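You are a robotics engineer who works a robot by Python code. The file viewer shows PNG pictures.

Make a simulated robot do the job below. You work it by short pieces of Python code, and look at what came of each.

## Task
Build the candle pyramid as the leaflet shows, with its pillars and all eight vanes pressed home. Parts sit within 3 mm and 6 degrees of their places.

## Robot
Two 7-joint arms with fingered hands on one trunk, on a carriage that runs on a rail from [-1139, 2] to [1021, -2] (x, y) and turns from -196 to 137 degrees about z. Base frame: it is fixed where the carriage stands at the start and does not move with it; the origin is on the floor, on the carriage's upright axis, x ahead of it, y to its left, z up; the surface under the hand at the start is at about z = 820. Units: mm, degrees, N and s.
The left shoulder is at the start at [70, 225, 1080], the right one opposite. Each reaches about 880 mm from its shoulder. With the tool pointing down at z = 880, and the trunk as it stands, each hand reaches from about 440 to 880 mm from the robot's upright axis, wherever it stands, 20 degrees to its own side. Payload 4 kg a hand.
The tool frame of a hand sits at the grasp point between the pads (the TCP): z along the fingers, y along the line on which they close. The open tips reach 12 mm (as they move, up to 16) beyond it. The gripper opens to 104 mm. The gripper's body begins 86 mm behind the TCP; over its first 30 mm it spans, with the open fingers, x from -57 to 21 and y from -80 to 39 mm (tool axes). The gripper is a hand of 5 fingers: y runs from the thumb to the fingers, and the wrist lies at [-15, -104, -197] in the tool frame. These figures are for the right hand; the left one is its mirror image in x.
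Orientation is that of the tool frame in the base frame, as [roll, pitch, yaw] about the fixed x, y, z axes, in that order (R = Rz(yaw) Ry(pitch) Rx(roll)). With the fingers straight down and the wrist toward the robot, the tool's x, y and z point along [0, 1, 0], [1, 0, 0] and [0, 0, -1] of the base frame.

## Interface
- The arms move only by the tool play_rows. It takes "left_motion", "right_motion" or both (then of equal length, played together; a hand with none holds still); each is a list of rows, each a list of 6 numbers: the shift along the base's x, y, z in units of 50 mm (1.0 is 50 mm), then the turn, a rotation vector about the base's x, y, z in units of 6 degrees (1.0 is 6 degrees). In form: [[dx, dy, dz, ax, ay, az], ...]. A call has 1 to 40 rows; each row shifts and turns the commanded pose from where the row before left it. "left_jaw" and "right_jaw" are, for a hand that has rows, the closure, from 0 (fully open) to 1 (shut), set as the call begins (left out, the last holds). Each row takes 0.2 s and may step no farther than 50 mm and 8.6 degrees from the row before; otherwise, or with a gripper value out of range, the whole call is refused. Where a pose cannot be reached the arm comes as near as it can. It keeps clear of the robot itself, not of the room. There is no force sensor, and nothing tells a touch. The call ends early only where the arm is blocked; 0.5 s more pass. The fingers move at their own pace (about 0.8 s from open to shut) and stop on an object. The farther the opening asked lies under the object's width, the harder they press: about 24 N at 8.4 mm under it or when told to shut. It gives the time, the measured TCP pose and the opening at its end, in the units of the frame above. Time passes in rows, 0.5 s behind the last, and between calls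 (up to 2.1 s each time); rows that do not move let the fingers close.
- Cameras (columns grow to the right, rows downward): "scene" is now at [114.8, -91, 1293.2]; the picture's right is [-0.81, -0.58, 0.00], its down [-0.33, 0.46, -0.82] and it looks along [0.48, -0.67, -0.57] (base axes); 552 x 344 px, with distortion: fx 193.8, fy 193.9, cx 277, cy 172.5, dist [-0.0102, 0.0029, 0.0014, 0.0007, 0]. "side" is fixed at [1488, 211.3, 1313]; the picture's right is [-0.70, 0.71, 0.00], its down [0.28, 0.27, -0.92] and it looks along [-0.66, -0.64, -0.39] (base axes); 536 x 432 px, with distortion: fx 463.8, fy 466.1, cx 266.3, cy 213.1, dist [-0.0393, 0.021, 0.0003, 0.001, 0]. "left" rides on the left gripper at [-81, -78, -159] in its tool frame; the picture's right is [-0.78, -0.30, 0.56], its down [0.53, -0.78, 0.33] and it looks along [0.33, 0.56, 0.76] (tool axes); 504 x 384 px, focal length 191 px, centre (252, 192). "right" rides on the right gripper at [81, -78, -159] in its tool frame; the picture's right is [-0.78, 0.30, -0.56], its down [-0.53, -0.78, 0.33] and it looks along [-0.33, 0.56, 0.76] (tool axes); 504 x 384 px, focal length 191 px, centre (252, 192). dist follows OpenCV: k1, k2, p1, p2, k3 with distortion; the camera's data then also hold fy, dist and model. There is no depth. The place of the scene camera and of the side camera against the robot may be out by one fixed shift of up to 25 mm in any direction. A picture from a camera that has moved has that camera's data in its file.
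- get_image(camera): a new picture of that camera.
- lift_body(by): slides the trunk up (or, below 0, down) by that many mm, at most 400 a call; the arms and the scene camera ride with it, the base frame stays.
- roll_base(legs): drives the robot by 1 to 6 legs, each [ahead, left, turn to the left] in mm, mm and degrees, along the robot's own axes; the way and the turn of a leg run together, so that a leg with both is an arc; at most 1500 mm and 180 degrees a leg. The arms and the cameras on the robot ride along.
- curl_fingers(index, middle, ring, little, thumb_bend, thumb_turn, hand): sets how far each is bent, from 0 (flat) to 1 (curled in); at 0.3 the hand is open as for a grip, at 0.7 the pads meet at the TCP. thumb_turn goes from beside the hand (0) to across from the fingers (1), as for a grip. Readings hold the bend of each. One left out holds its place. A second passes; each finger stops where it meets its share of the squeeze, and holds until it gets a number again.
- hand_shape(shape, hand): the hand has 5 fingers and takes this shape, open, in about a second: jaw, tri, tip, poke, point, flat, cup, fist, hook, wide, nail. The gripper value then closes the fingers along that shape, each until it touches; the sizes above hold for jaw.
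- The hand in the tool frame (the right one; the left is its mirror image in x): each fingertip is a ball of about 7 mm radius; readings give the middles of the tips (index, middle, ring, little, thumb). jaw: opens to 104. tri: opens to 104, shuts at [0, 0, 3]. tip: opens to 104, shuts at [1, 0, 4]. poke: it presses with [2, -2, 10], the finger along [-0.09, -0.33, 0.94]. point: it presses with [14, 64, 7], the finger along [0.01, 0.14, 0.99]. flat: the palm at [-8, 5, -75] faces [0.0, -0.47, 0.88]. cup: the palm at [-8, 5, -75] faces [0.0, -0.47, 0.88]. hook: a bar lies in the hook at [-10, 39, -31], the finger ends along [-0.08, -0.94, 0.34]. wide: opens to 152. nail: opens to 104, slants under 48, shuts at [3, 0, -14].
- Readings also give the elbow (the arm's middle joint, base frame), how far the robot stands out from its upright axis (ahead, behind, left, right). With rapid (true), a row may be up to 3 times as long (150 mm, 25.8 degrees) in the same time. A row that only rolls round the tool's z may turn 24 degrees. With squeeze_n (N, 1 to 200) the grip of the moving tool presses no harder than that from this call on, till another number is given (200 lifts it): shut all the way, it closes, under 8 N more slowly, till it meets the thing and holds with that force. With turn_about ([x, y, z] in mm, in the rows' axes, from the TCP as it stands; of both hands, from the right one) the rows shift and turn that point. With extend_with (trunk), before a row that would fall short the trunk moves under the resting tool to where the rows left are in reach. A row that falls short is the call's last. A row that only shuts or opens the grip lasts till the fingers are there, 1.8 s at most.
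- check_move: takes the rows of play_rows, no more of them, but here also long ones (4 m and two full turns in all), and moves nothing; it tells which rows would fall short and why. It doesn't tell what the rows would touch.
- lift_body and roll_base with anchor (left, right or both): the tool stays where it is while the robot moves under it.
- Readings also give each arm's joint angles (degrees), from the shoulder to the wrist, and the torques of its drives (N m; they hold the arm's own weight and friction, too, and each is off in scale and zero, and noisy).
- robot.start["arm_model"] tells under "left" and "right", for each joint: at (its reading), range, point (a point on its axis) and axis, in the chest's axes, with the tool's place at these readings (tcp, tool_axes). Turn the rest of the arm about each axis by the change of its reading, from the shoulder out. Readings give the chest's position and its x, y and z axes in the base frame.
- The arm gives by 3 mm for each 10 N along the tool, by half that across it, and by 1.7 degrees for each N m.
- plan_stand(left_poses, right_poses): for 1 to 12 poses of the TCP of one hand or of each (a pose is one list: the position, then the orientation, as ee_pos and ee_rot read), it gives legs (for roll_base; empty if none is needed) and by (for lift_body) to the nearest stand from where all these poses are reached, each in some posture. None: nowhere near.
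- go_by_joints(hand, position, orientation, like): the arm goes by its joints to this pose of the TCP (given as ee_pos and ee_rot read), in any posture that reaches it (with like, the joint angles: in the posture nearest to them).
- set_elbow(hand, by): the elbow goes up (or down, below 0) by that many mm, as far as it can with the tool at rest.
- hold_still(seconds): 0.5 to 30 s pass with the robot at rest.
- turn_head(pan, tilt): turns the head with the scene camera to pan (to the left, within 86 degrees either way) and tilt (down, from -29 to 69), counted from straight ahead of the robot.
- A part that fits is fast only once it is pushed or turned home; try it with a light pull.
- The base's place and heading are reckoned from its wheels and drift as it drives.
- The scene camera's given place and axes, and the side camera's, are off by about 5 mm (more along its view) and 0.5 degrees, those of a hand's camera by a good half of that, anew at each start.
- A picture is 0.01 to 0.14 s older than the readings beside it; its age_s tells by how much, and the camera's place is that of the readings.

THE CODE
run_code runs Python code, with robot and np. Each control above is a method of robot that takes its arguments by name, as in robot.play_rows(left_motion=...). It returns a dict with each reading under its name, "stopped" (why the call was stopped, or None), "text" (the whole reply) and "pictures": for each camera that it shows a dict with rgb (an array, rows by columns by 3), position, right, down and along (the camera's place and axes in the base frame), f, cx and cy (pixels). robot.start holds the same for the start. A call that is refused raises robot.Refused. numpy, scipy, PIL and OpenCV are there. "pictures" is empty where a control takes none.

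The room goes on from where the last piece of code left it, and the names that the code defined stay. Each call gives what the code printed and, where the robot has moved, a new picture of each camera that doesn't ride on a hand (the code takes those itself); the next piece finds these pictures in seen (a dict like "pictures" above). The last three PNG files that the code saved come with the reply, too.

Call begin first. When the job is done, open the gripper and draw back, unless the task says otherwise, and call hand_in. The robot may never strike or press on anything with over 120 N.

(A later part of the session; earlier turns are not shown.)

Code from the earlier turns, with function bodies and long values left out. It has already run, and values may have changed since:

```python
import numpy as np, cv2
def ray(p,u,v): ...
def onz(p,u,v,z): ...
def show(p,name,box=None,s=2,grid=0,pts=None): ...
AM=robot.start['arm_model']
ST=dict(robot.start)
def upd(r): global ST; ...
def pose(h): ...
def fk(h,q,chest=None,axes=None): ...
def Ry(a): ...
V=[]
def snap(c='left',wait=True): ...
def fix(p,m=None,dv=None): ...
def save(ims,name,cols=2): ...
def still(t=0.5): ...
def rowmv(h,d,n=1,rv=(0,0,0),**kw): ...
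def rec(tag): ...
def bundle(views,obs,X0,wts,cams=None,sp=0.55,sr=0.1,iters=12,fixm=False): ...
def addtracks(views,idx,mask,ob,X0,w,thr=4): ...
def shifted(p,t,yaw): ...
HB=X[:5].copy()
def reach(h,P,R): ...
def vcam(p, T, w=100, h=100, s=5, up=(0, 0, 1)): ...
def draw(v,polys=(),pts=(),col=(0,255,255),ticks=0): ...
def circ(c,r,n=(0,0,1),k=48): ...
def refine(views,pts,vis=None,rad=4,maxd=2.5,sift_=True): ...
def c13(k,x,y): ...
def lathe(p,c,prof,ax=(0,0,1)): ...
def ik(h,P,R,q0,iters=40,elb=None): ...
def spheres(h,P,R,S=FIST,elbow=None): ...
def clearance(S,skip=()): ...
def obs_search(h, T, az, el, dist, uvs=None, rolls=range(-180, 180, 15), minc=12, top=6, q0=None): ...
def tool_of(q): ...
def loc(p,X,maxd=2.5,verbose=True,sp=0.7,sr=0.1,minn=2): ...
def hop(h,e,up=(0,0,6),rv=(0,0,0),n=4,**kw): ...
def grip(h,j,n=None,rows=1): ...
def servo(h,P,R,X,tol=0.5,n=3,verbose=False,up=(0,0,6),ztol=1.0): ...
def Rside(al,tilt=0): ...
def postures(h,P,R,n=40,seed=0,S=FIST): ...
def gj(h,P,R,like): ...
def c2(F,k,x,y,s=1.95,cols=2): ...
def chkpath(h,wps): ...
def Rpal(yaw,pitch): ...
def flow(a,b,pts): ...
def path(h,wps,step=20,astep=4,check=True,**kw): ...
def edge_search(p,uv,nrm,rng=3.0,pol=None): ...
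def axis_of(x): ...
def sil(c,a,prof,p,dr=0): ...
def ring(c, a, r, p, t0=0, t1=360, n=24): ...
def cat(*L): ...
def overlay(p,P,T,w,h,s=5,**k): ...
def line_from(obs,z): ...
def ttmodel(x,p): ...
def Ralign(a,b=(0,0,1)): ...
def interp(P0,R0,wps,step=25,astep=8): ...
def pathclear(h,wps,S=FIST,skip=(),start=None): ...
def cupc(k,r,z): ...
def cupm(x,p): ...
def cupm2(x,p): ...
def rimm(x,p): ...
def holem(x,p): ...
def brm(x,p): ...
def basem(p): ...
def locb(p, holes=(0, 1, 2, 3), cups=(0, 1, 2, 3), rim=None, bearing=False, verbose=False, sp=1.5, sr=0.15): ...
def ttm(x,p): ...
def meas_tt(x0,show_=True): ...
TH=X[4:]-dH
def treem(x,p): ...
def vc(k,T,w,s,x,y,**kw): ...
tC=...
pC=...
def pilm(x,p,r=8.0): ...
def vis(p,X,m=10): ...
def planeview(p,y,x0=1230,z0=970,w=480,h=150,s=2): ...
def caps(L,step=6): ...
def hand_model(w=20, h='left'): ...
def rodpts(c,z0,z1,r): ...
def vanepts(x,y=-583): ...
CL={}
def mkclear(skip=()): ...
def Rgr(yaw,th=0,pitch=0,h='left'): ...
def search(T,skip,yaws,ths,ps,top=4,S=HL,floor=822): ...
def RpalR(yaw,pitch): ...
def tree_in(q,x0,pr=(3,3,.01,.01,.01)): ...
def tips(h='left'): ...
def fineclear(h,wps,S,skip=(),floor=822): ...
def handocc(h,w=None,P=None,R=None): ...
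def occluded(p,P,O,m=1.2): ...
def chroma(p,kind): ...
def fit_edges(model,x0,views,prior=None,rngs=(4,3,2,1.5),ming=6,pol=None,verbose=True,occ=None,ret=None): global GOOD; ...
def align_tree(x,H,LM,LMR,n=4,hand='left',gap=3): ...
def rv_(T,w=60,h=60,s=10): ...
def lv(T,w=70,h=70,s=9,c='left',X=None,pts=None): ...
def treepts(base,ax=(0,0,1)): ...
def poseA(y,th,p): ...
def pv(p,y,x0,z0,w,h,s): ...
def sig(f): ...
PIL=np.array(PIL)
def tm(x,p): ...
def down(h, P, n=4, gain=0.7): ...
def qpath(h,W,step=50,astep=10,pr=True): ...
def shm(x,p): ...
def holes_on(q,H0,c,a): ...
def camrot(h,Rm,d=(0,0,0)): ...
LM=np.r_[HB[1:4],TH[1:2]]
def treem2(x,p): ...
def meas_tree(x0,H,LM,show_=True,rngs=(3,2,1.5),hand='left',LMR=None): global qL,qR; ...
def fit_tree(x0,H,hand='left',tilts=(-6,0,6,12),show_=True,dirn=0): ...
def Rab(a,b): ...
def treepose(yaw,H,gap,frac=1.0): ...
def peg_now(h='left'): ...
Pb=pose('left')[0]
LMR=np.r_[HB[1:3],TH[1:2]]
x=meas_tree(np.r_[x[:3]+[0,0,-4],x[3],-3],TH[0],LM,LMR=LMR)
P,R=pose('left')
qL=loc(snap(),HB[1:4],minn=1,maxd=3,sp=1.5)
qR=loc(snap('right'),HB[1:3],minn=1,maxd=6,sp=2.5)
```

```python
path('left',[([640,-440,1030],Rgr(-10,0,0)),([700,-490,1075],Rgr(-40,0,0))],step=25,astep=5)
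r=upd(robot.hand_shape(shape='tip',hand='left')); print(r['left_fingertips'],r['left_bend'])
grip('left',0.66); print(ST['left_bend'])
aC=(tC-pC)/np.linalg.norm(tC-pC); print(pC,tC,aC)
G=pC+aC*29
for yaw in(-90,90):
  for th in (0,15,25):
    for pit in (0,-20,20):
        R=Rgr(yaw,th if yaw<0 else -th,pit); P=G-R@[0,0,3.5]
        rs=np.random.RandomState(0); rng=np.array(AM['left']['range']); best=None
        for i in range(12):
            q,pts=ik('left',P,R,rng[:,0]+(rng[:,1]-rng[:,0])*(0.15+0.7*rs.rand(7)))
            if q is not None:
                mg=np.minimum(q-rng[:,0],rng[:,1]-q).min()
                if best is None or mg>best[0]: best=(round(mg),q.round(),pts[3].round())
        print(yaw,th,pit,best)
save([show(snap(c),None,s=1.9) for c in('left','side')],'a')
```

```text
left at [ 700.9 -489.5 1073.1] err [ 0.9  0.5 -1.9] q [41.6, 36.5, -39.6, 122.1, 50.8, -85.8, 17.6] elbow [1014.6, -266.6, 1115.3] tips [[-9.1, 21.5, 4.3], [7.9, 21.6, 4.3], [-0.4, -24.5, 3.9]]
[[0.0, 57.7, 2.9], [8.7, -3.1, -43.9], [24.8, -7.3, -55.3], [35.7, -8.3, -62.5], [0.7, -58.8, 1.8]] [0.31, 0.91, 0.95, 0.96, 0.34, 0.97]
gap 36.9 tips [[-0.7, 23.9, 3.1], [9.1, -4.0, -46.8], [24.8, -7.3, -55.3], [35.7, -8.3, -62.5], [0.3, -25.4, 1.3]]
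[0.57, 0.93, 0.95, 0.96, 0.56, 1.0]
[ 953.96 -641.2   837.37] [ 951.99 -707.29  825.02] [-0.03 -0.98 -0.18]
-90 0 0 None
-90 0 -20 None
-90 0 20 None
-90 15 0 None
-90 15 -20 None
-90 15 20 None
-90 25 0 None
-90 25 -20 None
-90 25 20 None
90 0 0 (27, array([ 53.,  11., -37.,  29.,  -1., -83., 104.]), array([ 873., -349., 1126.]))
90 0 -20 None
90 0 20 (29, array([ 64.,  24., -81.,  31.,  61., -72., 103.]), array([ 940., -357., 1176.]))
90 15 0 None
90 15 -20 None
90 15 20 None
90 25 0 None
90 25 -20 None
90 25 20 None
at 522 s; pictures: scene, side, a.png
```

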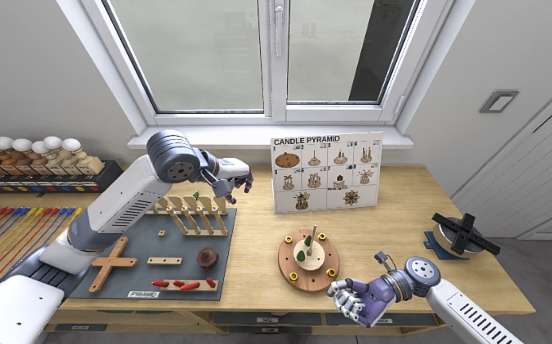

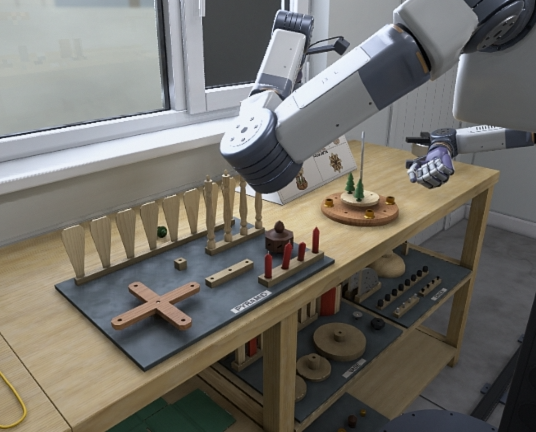

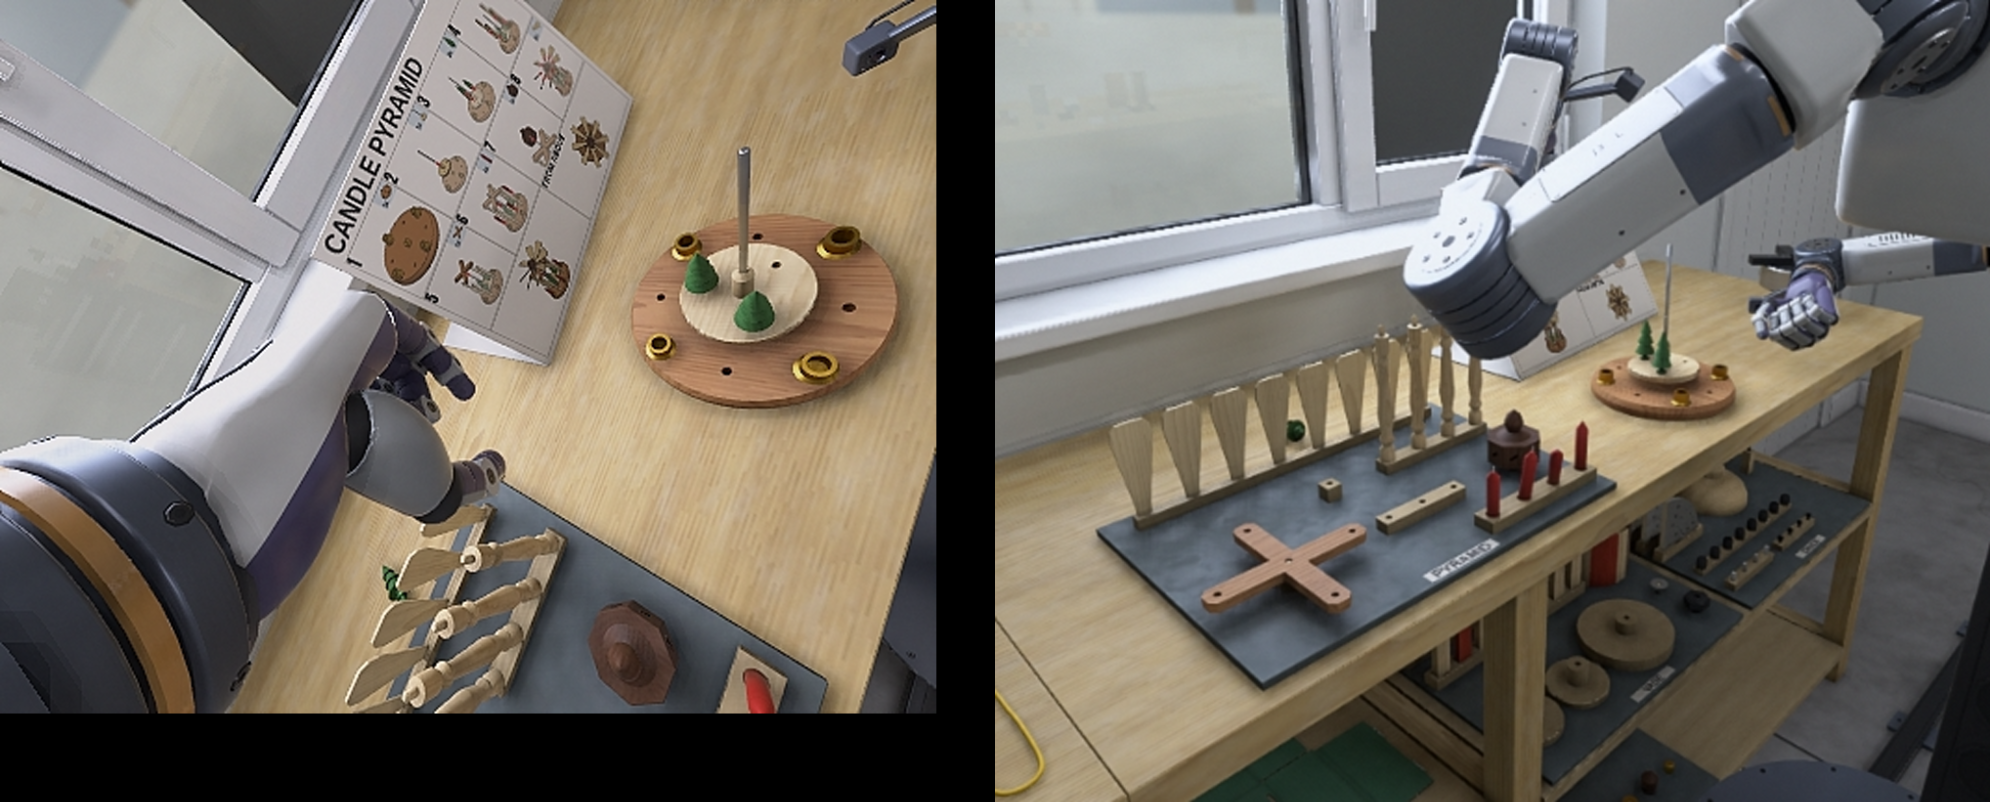

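```python
Ls=[p for p in V if p['cam']=='left' and 'P' in p and abs(p['P'][0]-941)<5 and p['P'][2]>860][-12:]
print([(p['id'],p['P'].round()) for p in Ls])
pa=[p for p in Ls if p['P'][2]>1090][-1]; pb=[p for p in Ls if p['P'][2]<875][-1]
sd=V[-1]; sc=snap('scene')
save([show(fix(pa),None,box=(150,80,400,300),s=3.6,grid=20),show(sd,None,box=(0,90,270,280),s=3.6,grid=20),show(sc,None,box=(90,100,330,240),s=4,grid=20)],'a')
```

```text
[(52, array([ 942., -431.,  998.])), (202, array([ 940., -540., 1099.])), (203, array([ 940., -540., 1099.])), (204, array([ 943., -542., 1011.])), (205, array([ 942., -538.,  932.])), (206, array([ 941., -542.,  899.])), (207, array([ 941., -540.,  870.])), (208, array([ 941., -540.,  870.])), (209, array([ 941., -541.,  885.])), (210, array([ 940., -539.,  915.])), (211, array([ 940., -539.,  966.]))]
at 522 s; pictures: a.png
```

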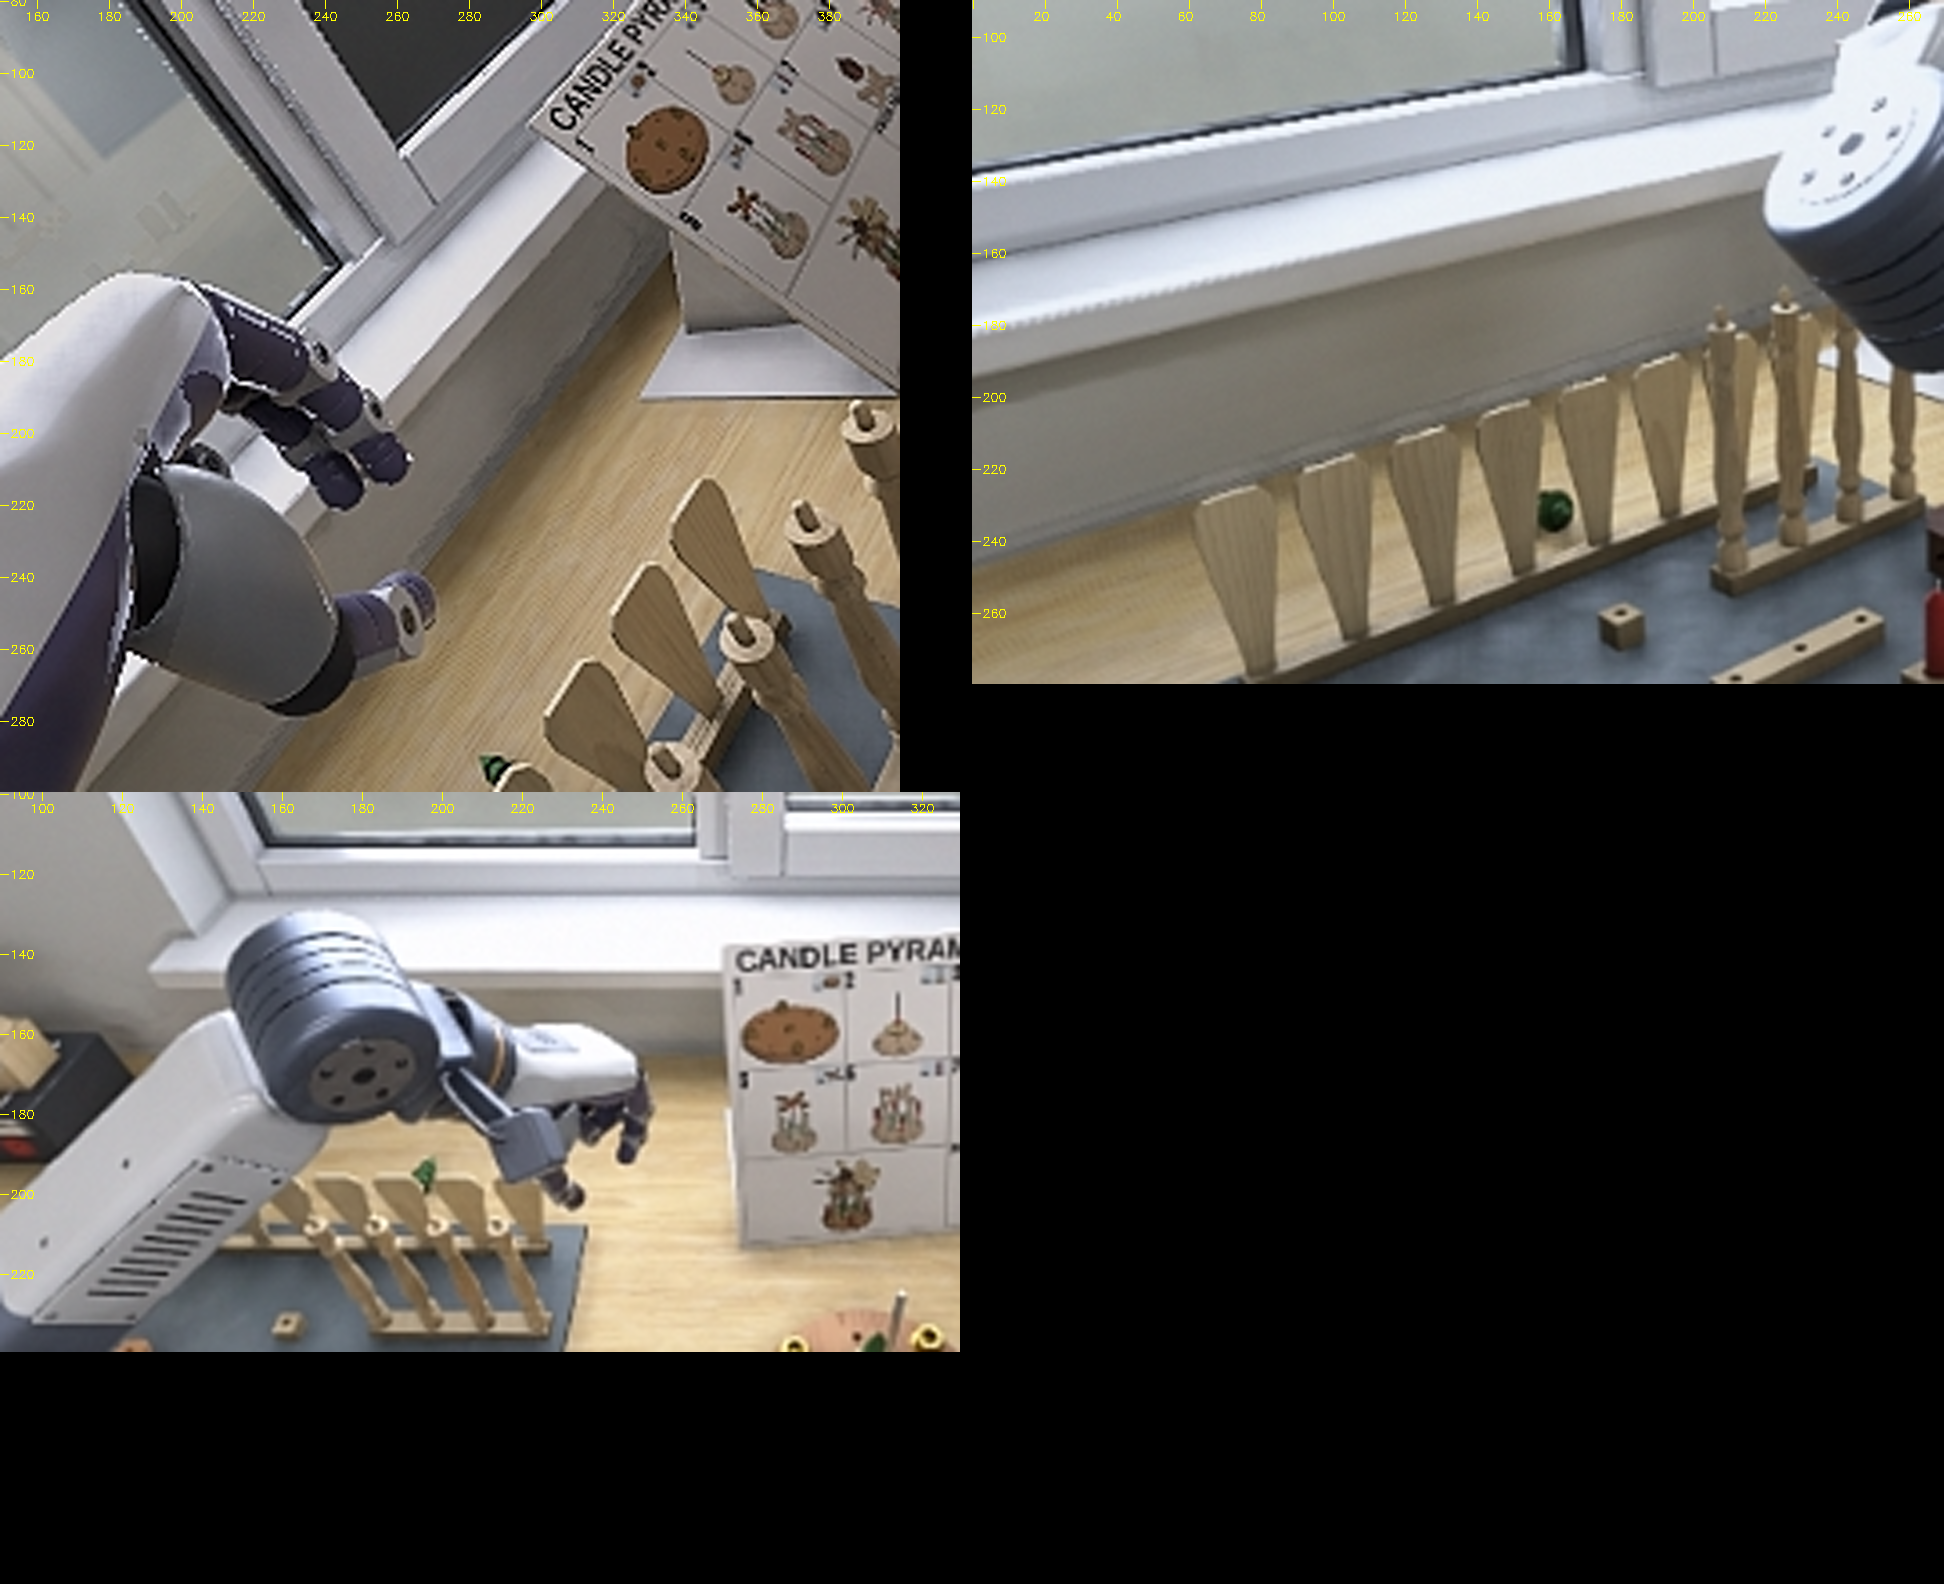

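```python
def yz_line(obs):
    A=[];b=[]
    for p,uv in obs:
        o,d=ray(p,*uv); n=np.array([d[2],-d[1]]); n/=np.linalg.norm(n); A.append(n); b.append(n@o[1:])
    return np.linalg.lstsq(np.array(A),np.array(b),rcond=None)[0]
qa=fix(pa)
print('sill top edge',yz_line([(qa,(150+590/3.6,80+170/3.6)),(qa,(150+390/3.6,80+405/3.6)),(sd,(0,90+330/3.6)),(sd,((1780-972)/3.6,90+148/3.6)),(sc,(90+600/4,100+(971-792)/4))]))
print('bench back',onz(qa,150+660/3.6,80+270/3.6,822),onz(qa,150+280/3.6,80+770/3.6,822),onz(sc,90+690/4,100+(1056-792)/4,822))
print(AM['left']['point'])
print([np.linalg.norm(np.array(AM['left']['point'][i])-AM['left']['point'][j]) for i,j in((1,3),(3,5))], fk('left',np.array(ST['left_joint angles']))[2])
```

```text
sill top edge [-816.72  996.61]
bench back [ 442.61 -863.06  822.  ] [1052.52 -861.12  822.  ] [ 675.81 -885.03  822.  ]
[[70.0, 155.0, 0.0], [70.0, 225.0, 0.0], [171.4, 216.1, 5.6], [406.2, 183.4, 34.6], [455.7, 126.7, 106.9], [520.3, -0.2, 271.4], [553.4, -0.2, 227.5]]
[np.float64(340.5262985438863), np.float64(320.6275253311855)] [[ 749.85  -70.42 1314.3 ]
 [ 819.85  -70.08 1314.3 ]
 [ 880.76 -124.18 1253.02]
 [1012.8  -267.08 1114.51]
 [ 940.93 -328.08 1159.29]
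 [ 778.18 -419.78 1270.84]
 [ 757.1  -445.22 1226.89]]
at 522 s; pictures: none, as the robot has not moved
```

```python
RC=Rgr(88.3,0,0); PC=G-RC@[0,0,2.5]; print(PC)
W=[([800,-540,1085],Rgr(10,0,0)),([900,-620,1070],Rgr(60,0,0)),(PC+[0,0,180],RC),(PC+[0,0,80],RC),(PC,RC)]
print(chkpath('left',W)[:500]); qpath('left',W)
```

```text
[ 953.11 -669.69  834.55]
every row is in reach
left fingertips at the last pose, as now bent (base frame): [[976.0, -671.0, 832.0], [949.0, -661.0, 882.0], [946.0, -645.0, 890.0], [945.0, -634.0, 897.0], [927.0, -669.0, 833.0]]
[ 721. -500. 1075.] [ 41.  38. -38. 123.  46. -88.  25.]
[ 741. -510. 1078.] [ 41.  38. -37. 123.  41. -91.  33.]
[ 760. -520. 1080.] [ 41.  38. -37. 123.  37. -95.  40.]
[ 780. -530. 1083.] [ 41.  38. -36. 121.  33. -99.  46.]
[ 800. -540. 1085.] [  42.   37.  -36.  120.   29. -103.   52.]
[ 820. -556. 1082.] [  43.   36.  -36.  116.   25. -106.   58.]
[ 840. -572. 1079.] [  44.   34.  -36.  111.   21. -109.   63.]
[ 860. -588. 1076.] [  46.   33.  -36.  106.   17. -111.   68.]
[ 880. -604. 1073.] [  52.   36.  -44.   99.   21. -111.   79.]
[ 900. -620. 1070.] [  59.   37.  -52.   92.   26. -111.   89.]
[ 918. -637. 1052.] [  59.   34.  -52.   83.   24. -111.   94.]
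[ 935. -653. 1033.] [  60.   30.  -52.   73.   21. -111.   98.]
[ 953. -670. 1015.] [  62.   26.  -51.   60.   19. -109.  102.]
[ 953. -670.  965.] [  59.   25.  -52.   56.   18. -103.  104.]
[ 953. -670.  915.] [ 57.  22. -53.  49.  17. -96. 106.]
[ 953. -670.  875.] [ 56.  19. -54.  42.  16. -90. 107.]
[ 953. -670.  835.] [ 56.  15. -55.  31.  15. -82. 107.]
at 522 s; pictures: scene, side
```

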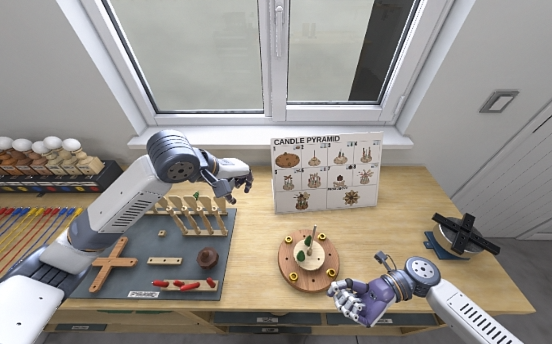

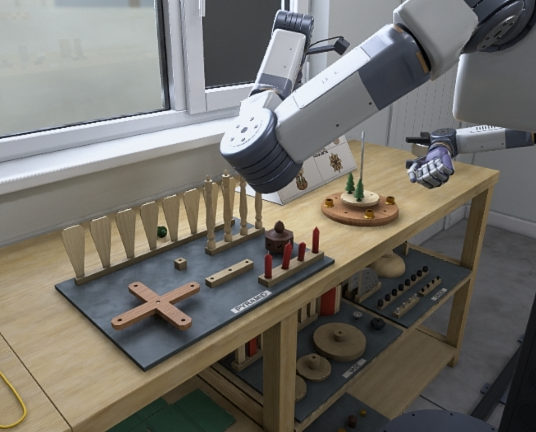

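```python
path('left',W[:3]+[(PC+[0,0,130],RC)],step=25,astep=5); still(); qc1=fix(snap())
def armclear(h='left'):
    pts=fk(h,np.array(ST[h+'_joint angles']))[2]; out=[]
    for t in np.linspace(0,1,30): c=pts[3]+(pts[5]-pts[3])*t; out.append(min(np.linalg.norm(c-np.r_[p[:2],1005]) for p in PIL))
    return round(min(out)),pts[3].round(),pts[5].round()
print(armclear())
path('left',[(PC+[0,0,65],RC)],step=15); still(); qc2=fix(snap()); print(armclear())
def treewire(c,a):
    return [circ(c+a*z,r,a) for z,r in((0,2.9),(8,6.6),(18.5,13),(33,11),(46,7.7))]+[np.array([c,c+a*67.3])]
save([draw(vcam(q,G,110,110,8),treewire(pC,aC)) for q in (qc1,qc2)],'a')
```

```text
left at [ 952.3 -670.5  964.6] err [-0.81 -0.81  0.05] q [52.9, 18.1, -33.0, 55.6, -0.4, -104.0, 95.1] elbow [917.1, -338.9, 1132.0] tips [[-0.4, 25.7, 3.9], [9.1, -4.0, -46.8], [-0.7, -26.0, 2.6]]
(142, array([ 918., -339., 1132.]), array([ 850., -651., 1162.]))
left at [ 953.9 -670.   897.7] err [ 0.79 -0.31 -1.85] q [51.0, 16.1, -35.1, 47.0, -0.2, -95.0, 98.9] elbow [905.4, -334.4, 1120.3] tips [[-0.4, 25.7, 3.9], [9.1, -4.0, -46.8], [-0.7, -26.0, 2.6]]
(103, array([ 905., -335., 1119.]), array([ 850., -650., 1097.]))
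at 530 s; pictures: scene, side, a.png
```

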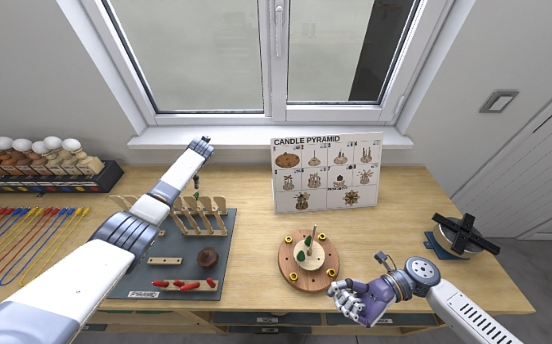

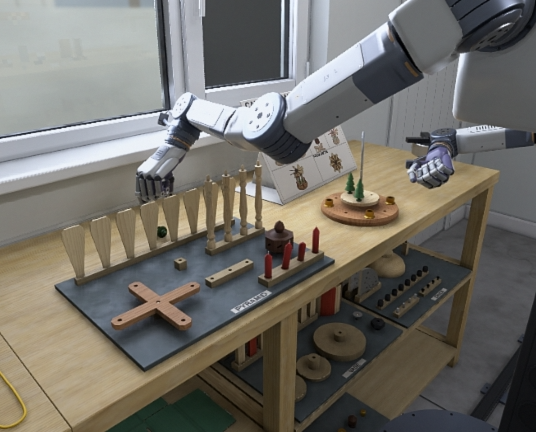

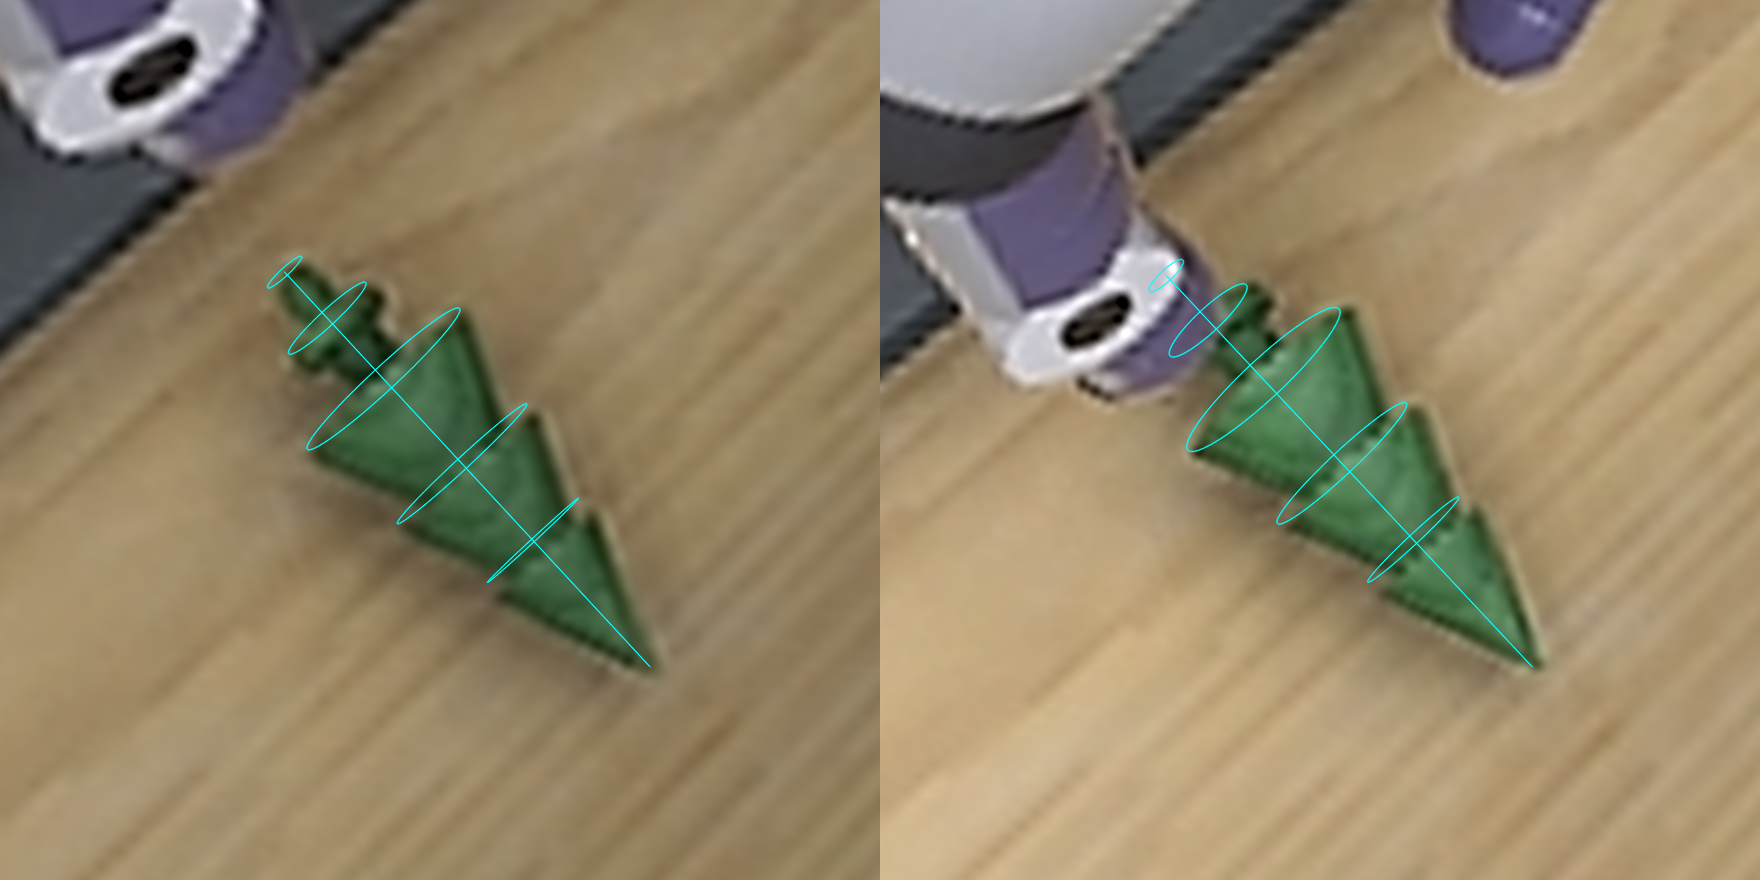

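```python
def lie_axis(x): s=np.radians(x[3]); t=np.radians(x[4]); return np.array([np.cos(s)*np.cos(t),np.sin(s)*np.cos(t),np.sin(t)])
def liem(x,p):
    a=lie_axis(x); c=x[:3]-a*29; dr=x[5]
    prof=[(z,13-(z-18.5)*.38+dr) for z in(21,23,25,27,29)]+[(z,11-(z-33)*.46+dr) for z in(36,38,40,42)]+[(z,7.7-(z-46)*.365+dr) for z in(50,53,56,59,62,65)]
    s=np.cross(a,c-p['position']); s/=np.linalg.norm(s); L=[sil(c,a,prof,p)]
    for z,rr in((18.5,(-11,-9,9,11)),(33,(-9.6,9.6)),(46,(-6.5,6.5))):
        Pp=np.array([c+a*z+s*t for t in rr]); L.append((Pp,Pp-a,Pp+s))
    return cat(*L)
def fit_lie(x0,qs,prior=(3,3,.3,4,.5,.4),occ=None):
    vs=[chroma(q,'green') for q in qs]
    x=fit_edges(liem,x0,vs,prior=prior,rngs=(3,2,1.5),pol=(-1,0,0),occ=occ)
    return x
x0=np.r_[G+[0.5,-1.2,0],-91.7,-10.6,0]
xc=fit_lie(x0,[qc2]); xc1=fit_lie(x0,[qc1])
G=xc[:3].copy(); RC=Rgr(xc[3]+180,0,0); PC=G-RC@[0,0,2.8]
path('left',[(PC+[0,0,28],RC)],step=10); still(); qc3=fix(snap()); print(armclear())
xc=fit_lie(xc,[qc3],occ=handocc('left',25))
a=lie_axis(xc); save([draw(vcam(q,G,110,110,8),treewire(xc[:3]-29*a,a)) for q in (qc2,qc3)],'a')
```

```text
fit [ 953.93 -669.68  832.04  -92.19  -10.63    0.38] sd [0.15 0.27 0.3  0.38 0.5  0.08] ['38/38 med 0.30']
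fit [ 952.96 -670.15  832.04  -92.07  -10.61    0.4 ] sd [0.15 0.25 0.3  0.4  0.5  0.09] ['38/38 med 0.25']
left at [ 953.2 -672.6  864.9] err [-0.73 -2.92  2.06] q [51.0, 13.8, -35.3, 39.5, -1.3, -88.9, 100.5] elbow [892.7, -337.7, 1117.6] tips [[-0.4, 25.7, 3.9], [9.1, -4.0, -46.8], [-0.7, -26.0, 2.6]]
(85, array([ 892., -338., 1118.]), array([ 850., -651., 1062.]))
fit [ 954.05 -669.42  832.04  -91.81  -10.66    0.69] sd [0.18 0.25 0.3  0.39 0.5  0.08] ['33/38 med 0.29']
at 532 s; pictures: scene, side, a.png
```

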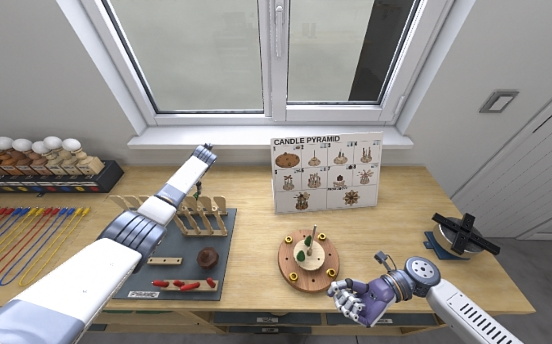

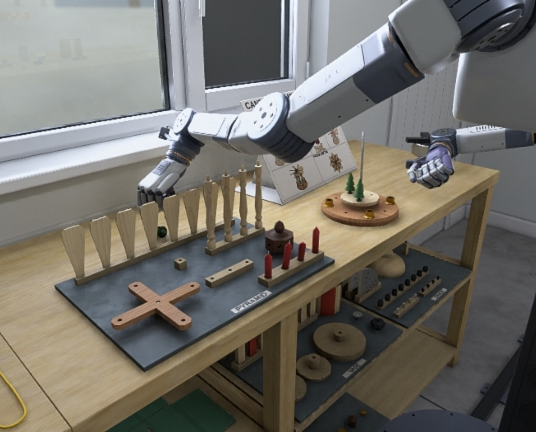

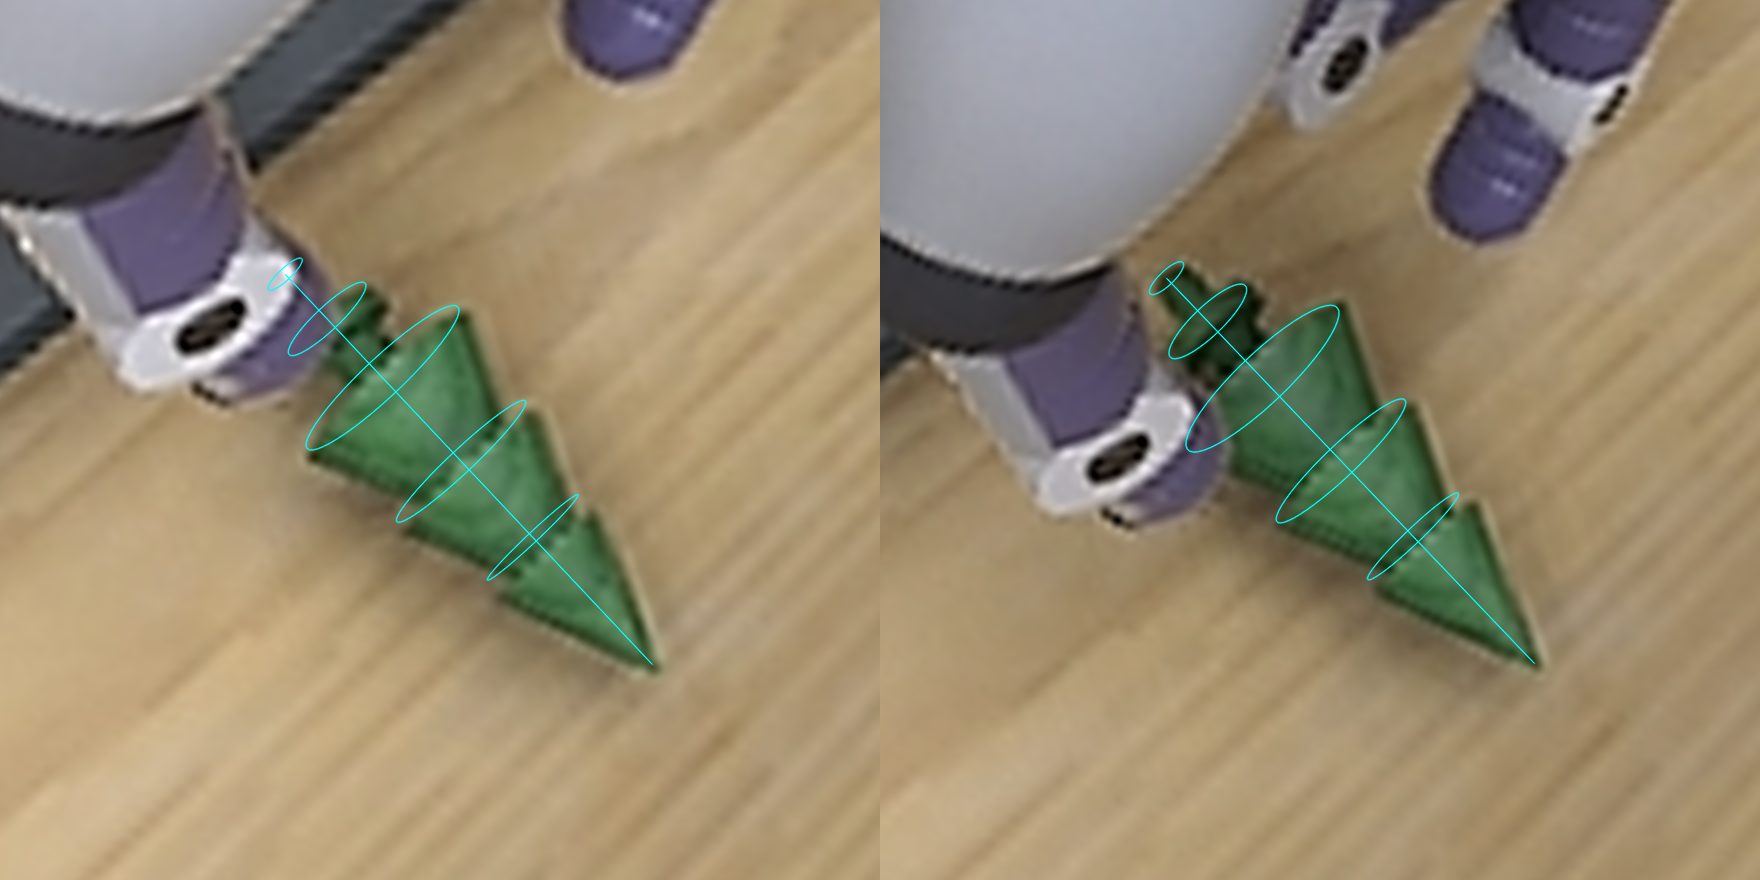

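```python
G=xc[:3]+lie_axis(xc)*1.0; G[2]=832.0; PC=G-RC@[0,0,3.2]; print(PC)
down('left',PC+[0,0,12],3,0.7)
down('left',PC,3,0.6); still(); qc4=fix(snap()); print(pose('left')[0]-PC,armclear())
P,R=pose('left'); tp=[P+R@np.array(ST['left_fingertips'][i]) for i in(0,4)]; print([t-G for t in tp])
a=lie_axis(xc); save([draw(vcam(q,G,110,110,8),treewire(G-29*a,a),pts=tp) for q in (qc4,)],'a')
```

```text
[ 954.02 -670.4   835.2 ]
err [ 0.78  1.7  -0.1 ] [50.9, 12.8, -35.4, 35.9, -1.8, -85.7, 101.4]
err [-0.82  1.9   0.7 ] [52.1, 11.2, -35.8, 30.8, -2.3, -82.9, 101.9]
[-0.82  1.8   0.8 ] (71, array([ 876., -343., 1121.]), array([ 849., -650., 1032.]))
[array([24.85,  0.51,  0.14]), array([-26.83,   2.02,   1.35])]
at 535 s; pictures: scene, side, a.png
```

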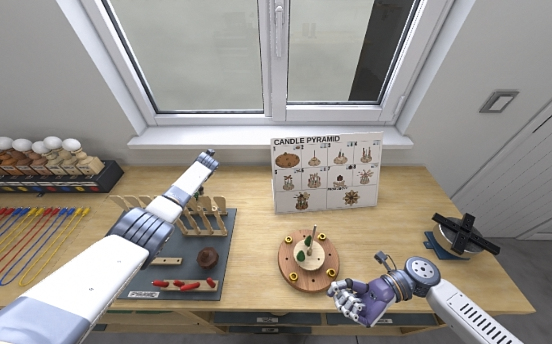

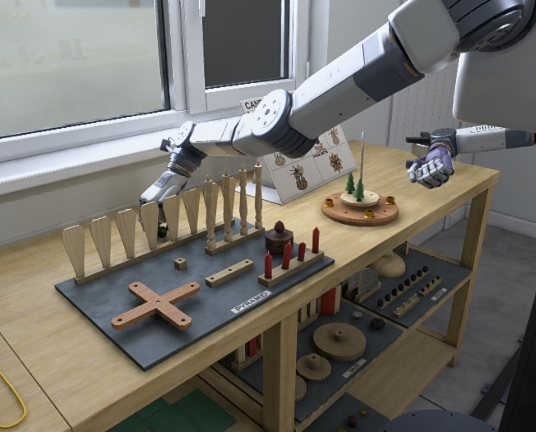

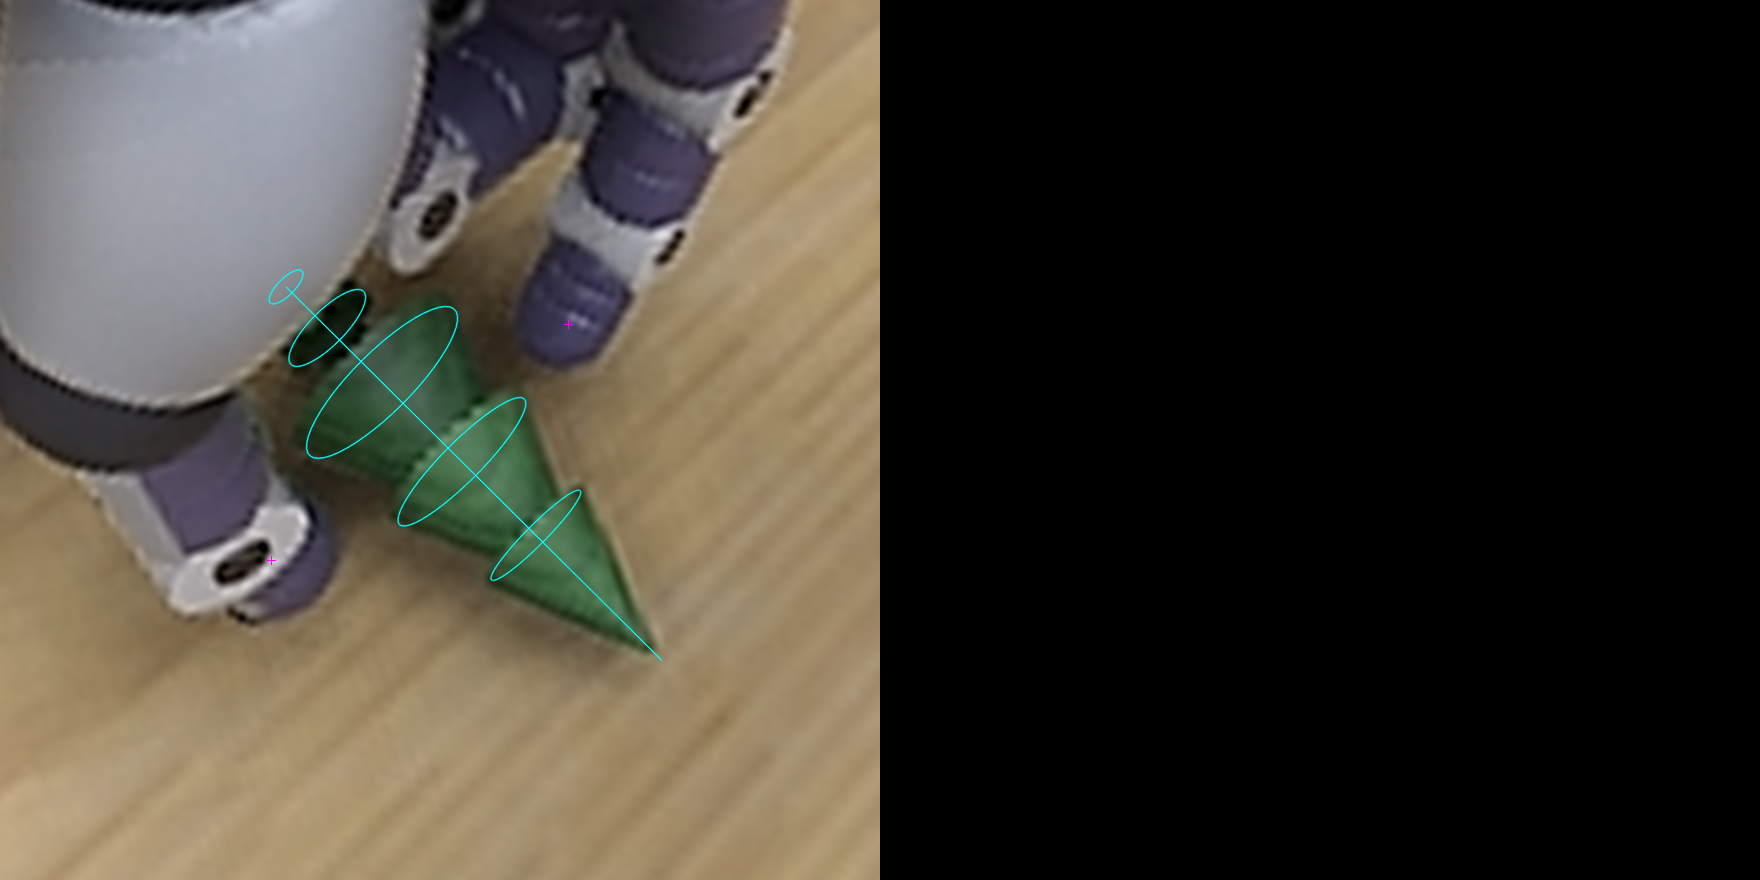

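```python
rowmv('left',[0.5,0,-1.2],n=2); print(pose('left')[0]-PC)
grip('left',1.0,5); still(); q1=fix(snap())
rowmv('left',[0,0,12],n=4); still(); q2=fix(snap()); t2=lambda h='left':[ST[h+'_fingertips'][i] for i in(0,4)]; print(t2())
still(2); q3=fix(snap()); print(t2())
save([draw(vcam(q,tool_of(q)[0]+[0,0,-3],90,90,7)) for q in (q1,q2,q3)],'a',3)
```

```text
[ 0.78  2.   -0.2 ]
gap 18.0 tips [[-0.5, 17.1, 4.2], [8.3, -4.3, -52.0], [24.8, -7.0, -59.5], [36.4, -8.1, -66.2], [0.8, -16.7, 3.0]]
[[-0.5, 17.1, 4.2], [0.8, -16.7, 3.0]]
[[-0.5, 17.1, 4.2], [0.8, -16.7, 3.0]]
at 541 s; pictures: scene, side, a.png
```

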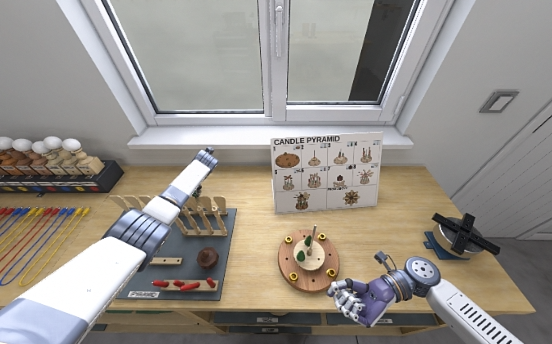

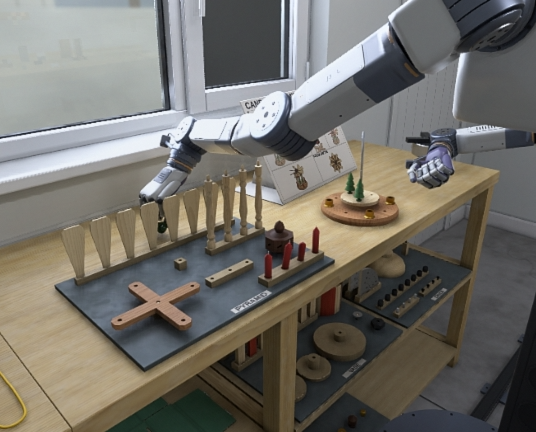

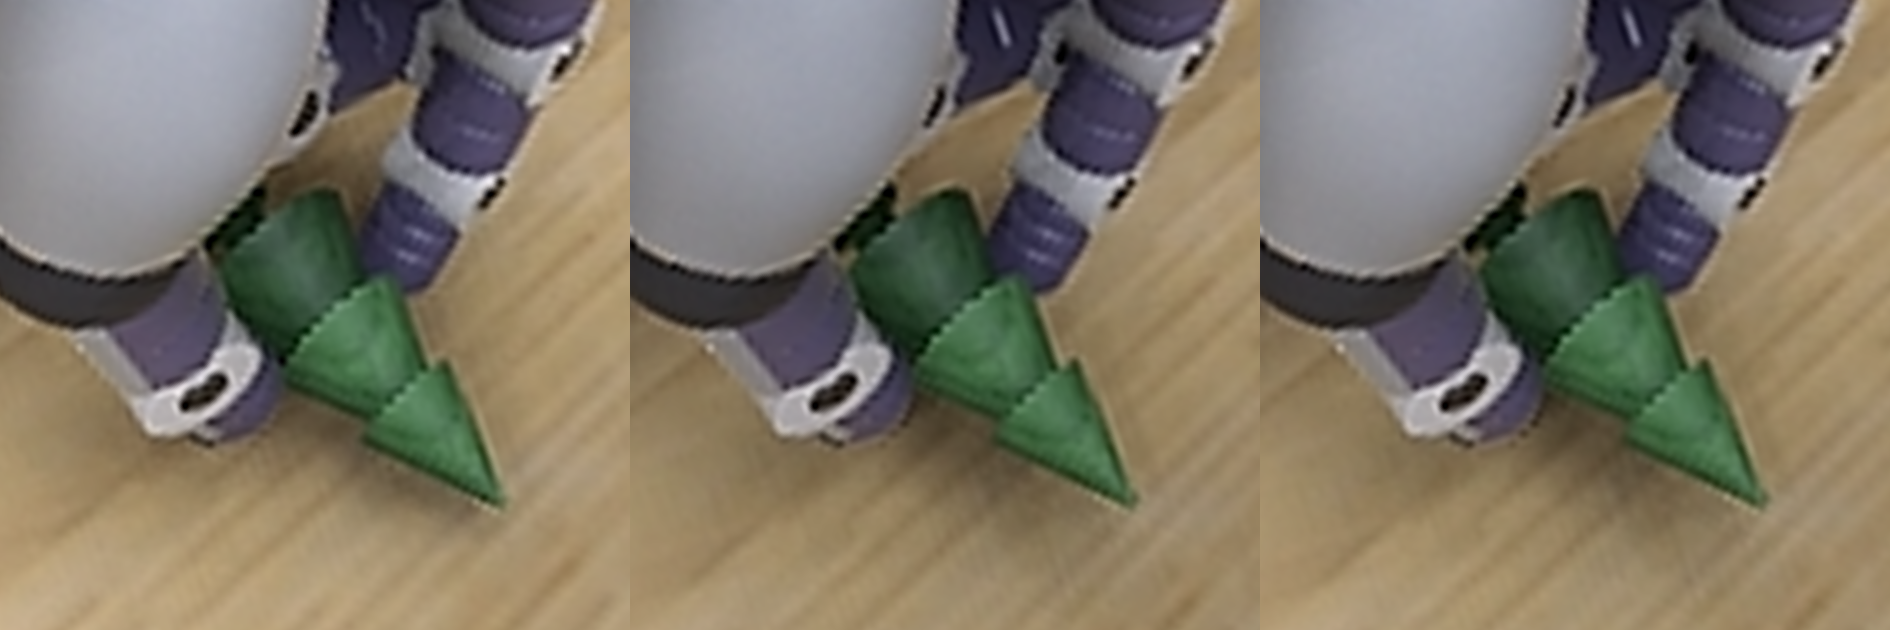

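```python
def tip_model(w=17,h='left'):
    d=w-12
    L=[[(0,-w-1,2.5,8.3),(2,-24.6-.85*d,-17.4,9),(5,-33-.45*d,-51,11.5),(8,-31,-75,16),(4,-35,-100,18)],
       [(0.5,w,4,7.3),(2.5,20.6+.85*d,-9.6,8),(5.5,30.4+.55*d,-36.4,9.5),(10,31,-83,11)],
       [(-8.5,-4,-49,7),(-8.5,3,-36,8),(-9,28,-36,9.5),(-9,37,-80,11)],
       [(-25,-7.5,-56,7),(-26,0,-42,8),(-27,25,-40,9.5),(-28,33,-82,11)],
       [(-37,-8,-62,6.5),(-39,-1,-49,7.5),(-42,20,-49,9),(-46,25,-86,11)]]
    for x in(6,-8,-22,-36,-43): L.append([(x,28,-88,14),(x*.85-2,-20,-105,15),(x*.55-7,-50,-128,20)])
    L+=[[(-15,-55,-132,36),(-15,-80,-165,40),(-15,-104,-197,50)],[(81,-78,-159,24),(60,-88,-172,14),(10,-100,-190,14)]]
    S=caps(L)
    if h=='left': S[:,0]*=-1
    return S
ST22=tip_model(23)
c0=np.array([498.4,-418.0,0])
CL['treeA']=treepts([527,-402,856.5]); CL.pop('treeC',None)
CL['disc']=[np.r_[p,4.2] for r in range(4,47,6) for p in circ(c0+[0,0,860.3],r,k=max(6,r))]
CL['plate']=[np.r_[p,6] for r in range(50,93,7) for p in circ(c0+[0,0,835.5],r,k=r)]
CL['cups']=[np.r_[p,2] for k in range(4) for z in(845,850,855.5) for p in circ(np.r_[cupc(k,82.5,857.5)[:2],z],8.6,k=12)]
CL['hub']=[np.r_[p,12] for z in(850,866) for p in circ(np.array([820,-405,z]),20,k=12)]+[np.array([820,-405,895,12.])]
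CL['candles']=[np.array([x,-328+dy,z,9.]) for x in(793,838,885,930) for z in range(850,910,8) for dy in(0,(z-846)*.4)]
def best_ik(h,P,R,n=10):
    rs=np.random.RandomState(0); rng=np.array(AM[h]['range']); best=None
    for i in range(n):
        q,pts=ik(h,np.array(P,float),R,rng[:,0]+(rng[:,1]-rng[:,0])*(0.15+0.7*rs.rand(7)))
        if q is not None:
            mg=np.minimum(q-rng[:,0],rng[:,1]-q).min()
            if best is None or mg>best[0]: best=(round(mg),q.round(),pts[3].round())
    return best
f=mkclear(); H=np.array([470,-402.5,864.6])
for name,th,yaws in(('I',50.6,range(90,181,15)),('II',-55.6,range(-90,30,15))):
    for y in yaws:
        R=Rgr(y,th,0); P=H+[0,0,21]-R@[0,0,3.5]; print(name,y,f(ST22,P,R),best_ik('left',P,R))
```

```text
I 90 (1.7, 'shaft', [-0.0, 23.0, 4.0]) None
I 105 (7.6, 'shaft', [-0.0, 23.0, 4.0]) None
I 120 (13.7, 'disc', [-0.0, -24.0, 2.0]) None
I 135 (13.5, 'disc', [-0.0, -24.0, 2.0]) None
I 150 (13.5, 'disc', [-0.0, -24.0, 2.0]) None
I 165 (13.6, 'disc', [-0.0, -24.0, 2.0]) None
I 180 (13.6, 'disc', [-0.0, -24.0, 2.0]) None
II -90 (1.9, 'shaft', [-0.0, -24.0, 2.0]) (38, array([ 19.,  15., -78., 106., -25., -48., -14.]), array([ 888., -179., 1000.]))
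II -75 (8.1, 'shaft', [-0.0, -24.0, 2.0]) (28, array([  6.,   5., -69., 102., -40., -55., -13.]), array([ 829., -112.,  977.]))
II -60 (13.2, 'disc', [-0.0, 23.0, 4.0]) (22, array([ 14.,  -1., -79.,  95., -46., -74.,   4.]), array([ 796., -154.,  986.]))
II -45 (13.2, 'disc', [-0.0, 23.0, 4.0]) (13, array([  9., -10., -74.,  85., -55., -82.,  10.]), array([ 740., -129.,  989.]))
II -30 (13.2, 'disc', [-0.0, 23.0, 4.0]) (2, array([  6., -21., -67.,  73., -65., -88.,  16.]), array([ 683., -112., 1006.]))
II -15 (13.3, 'disc', [-0.0, 23.0, 4.0]) None
II 0 (13.2, 'disc', [-0.0, 23.0, 4.0]) None
II 15 (14.3, 'disc', [-0.0, -24.0, 2.0]) None
at 541 s; pictures: none, as the robot has not moved
```

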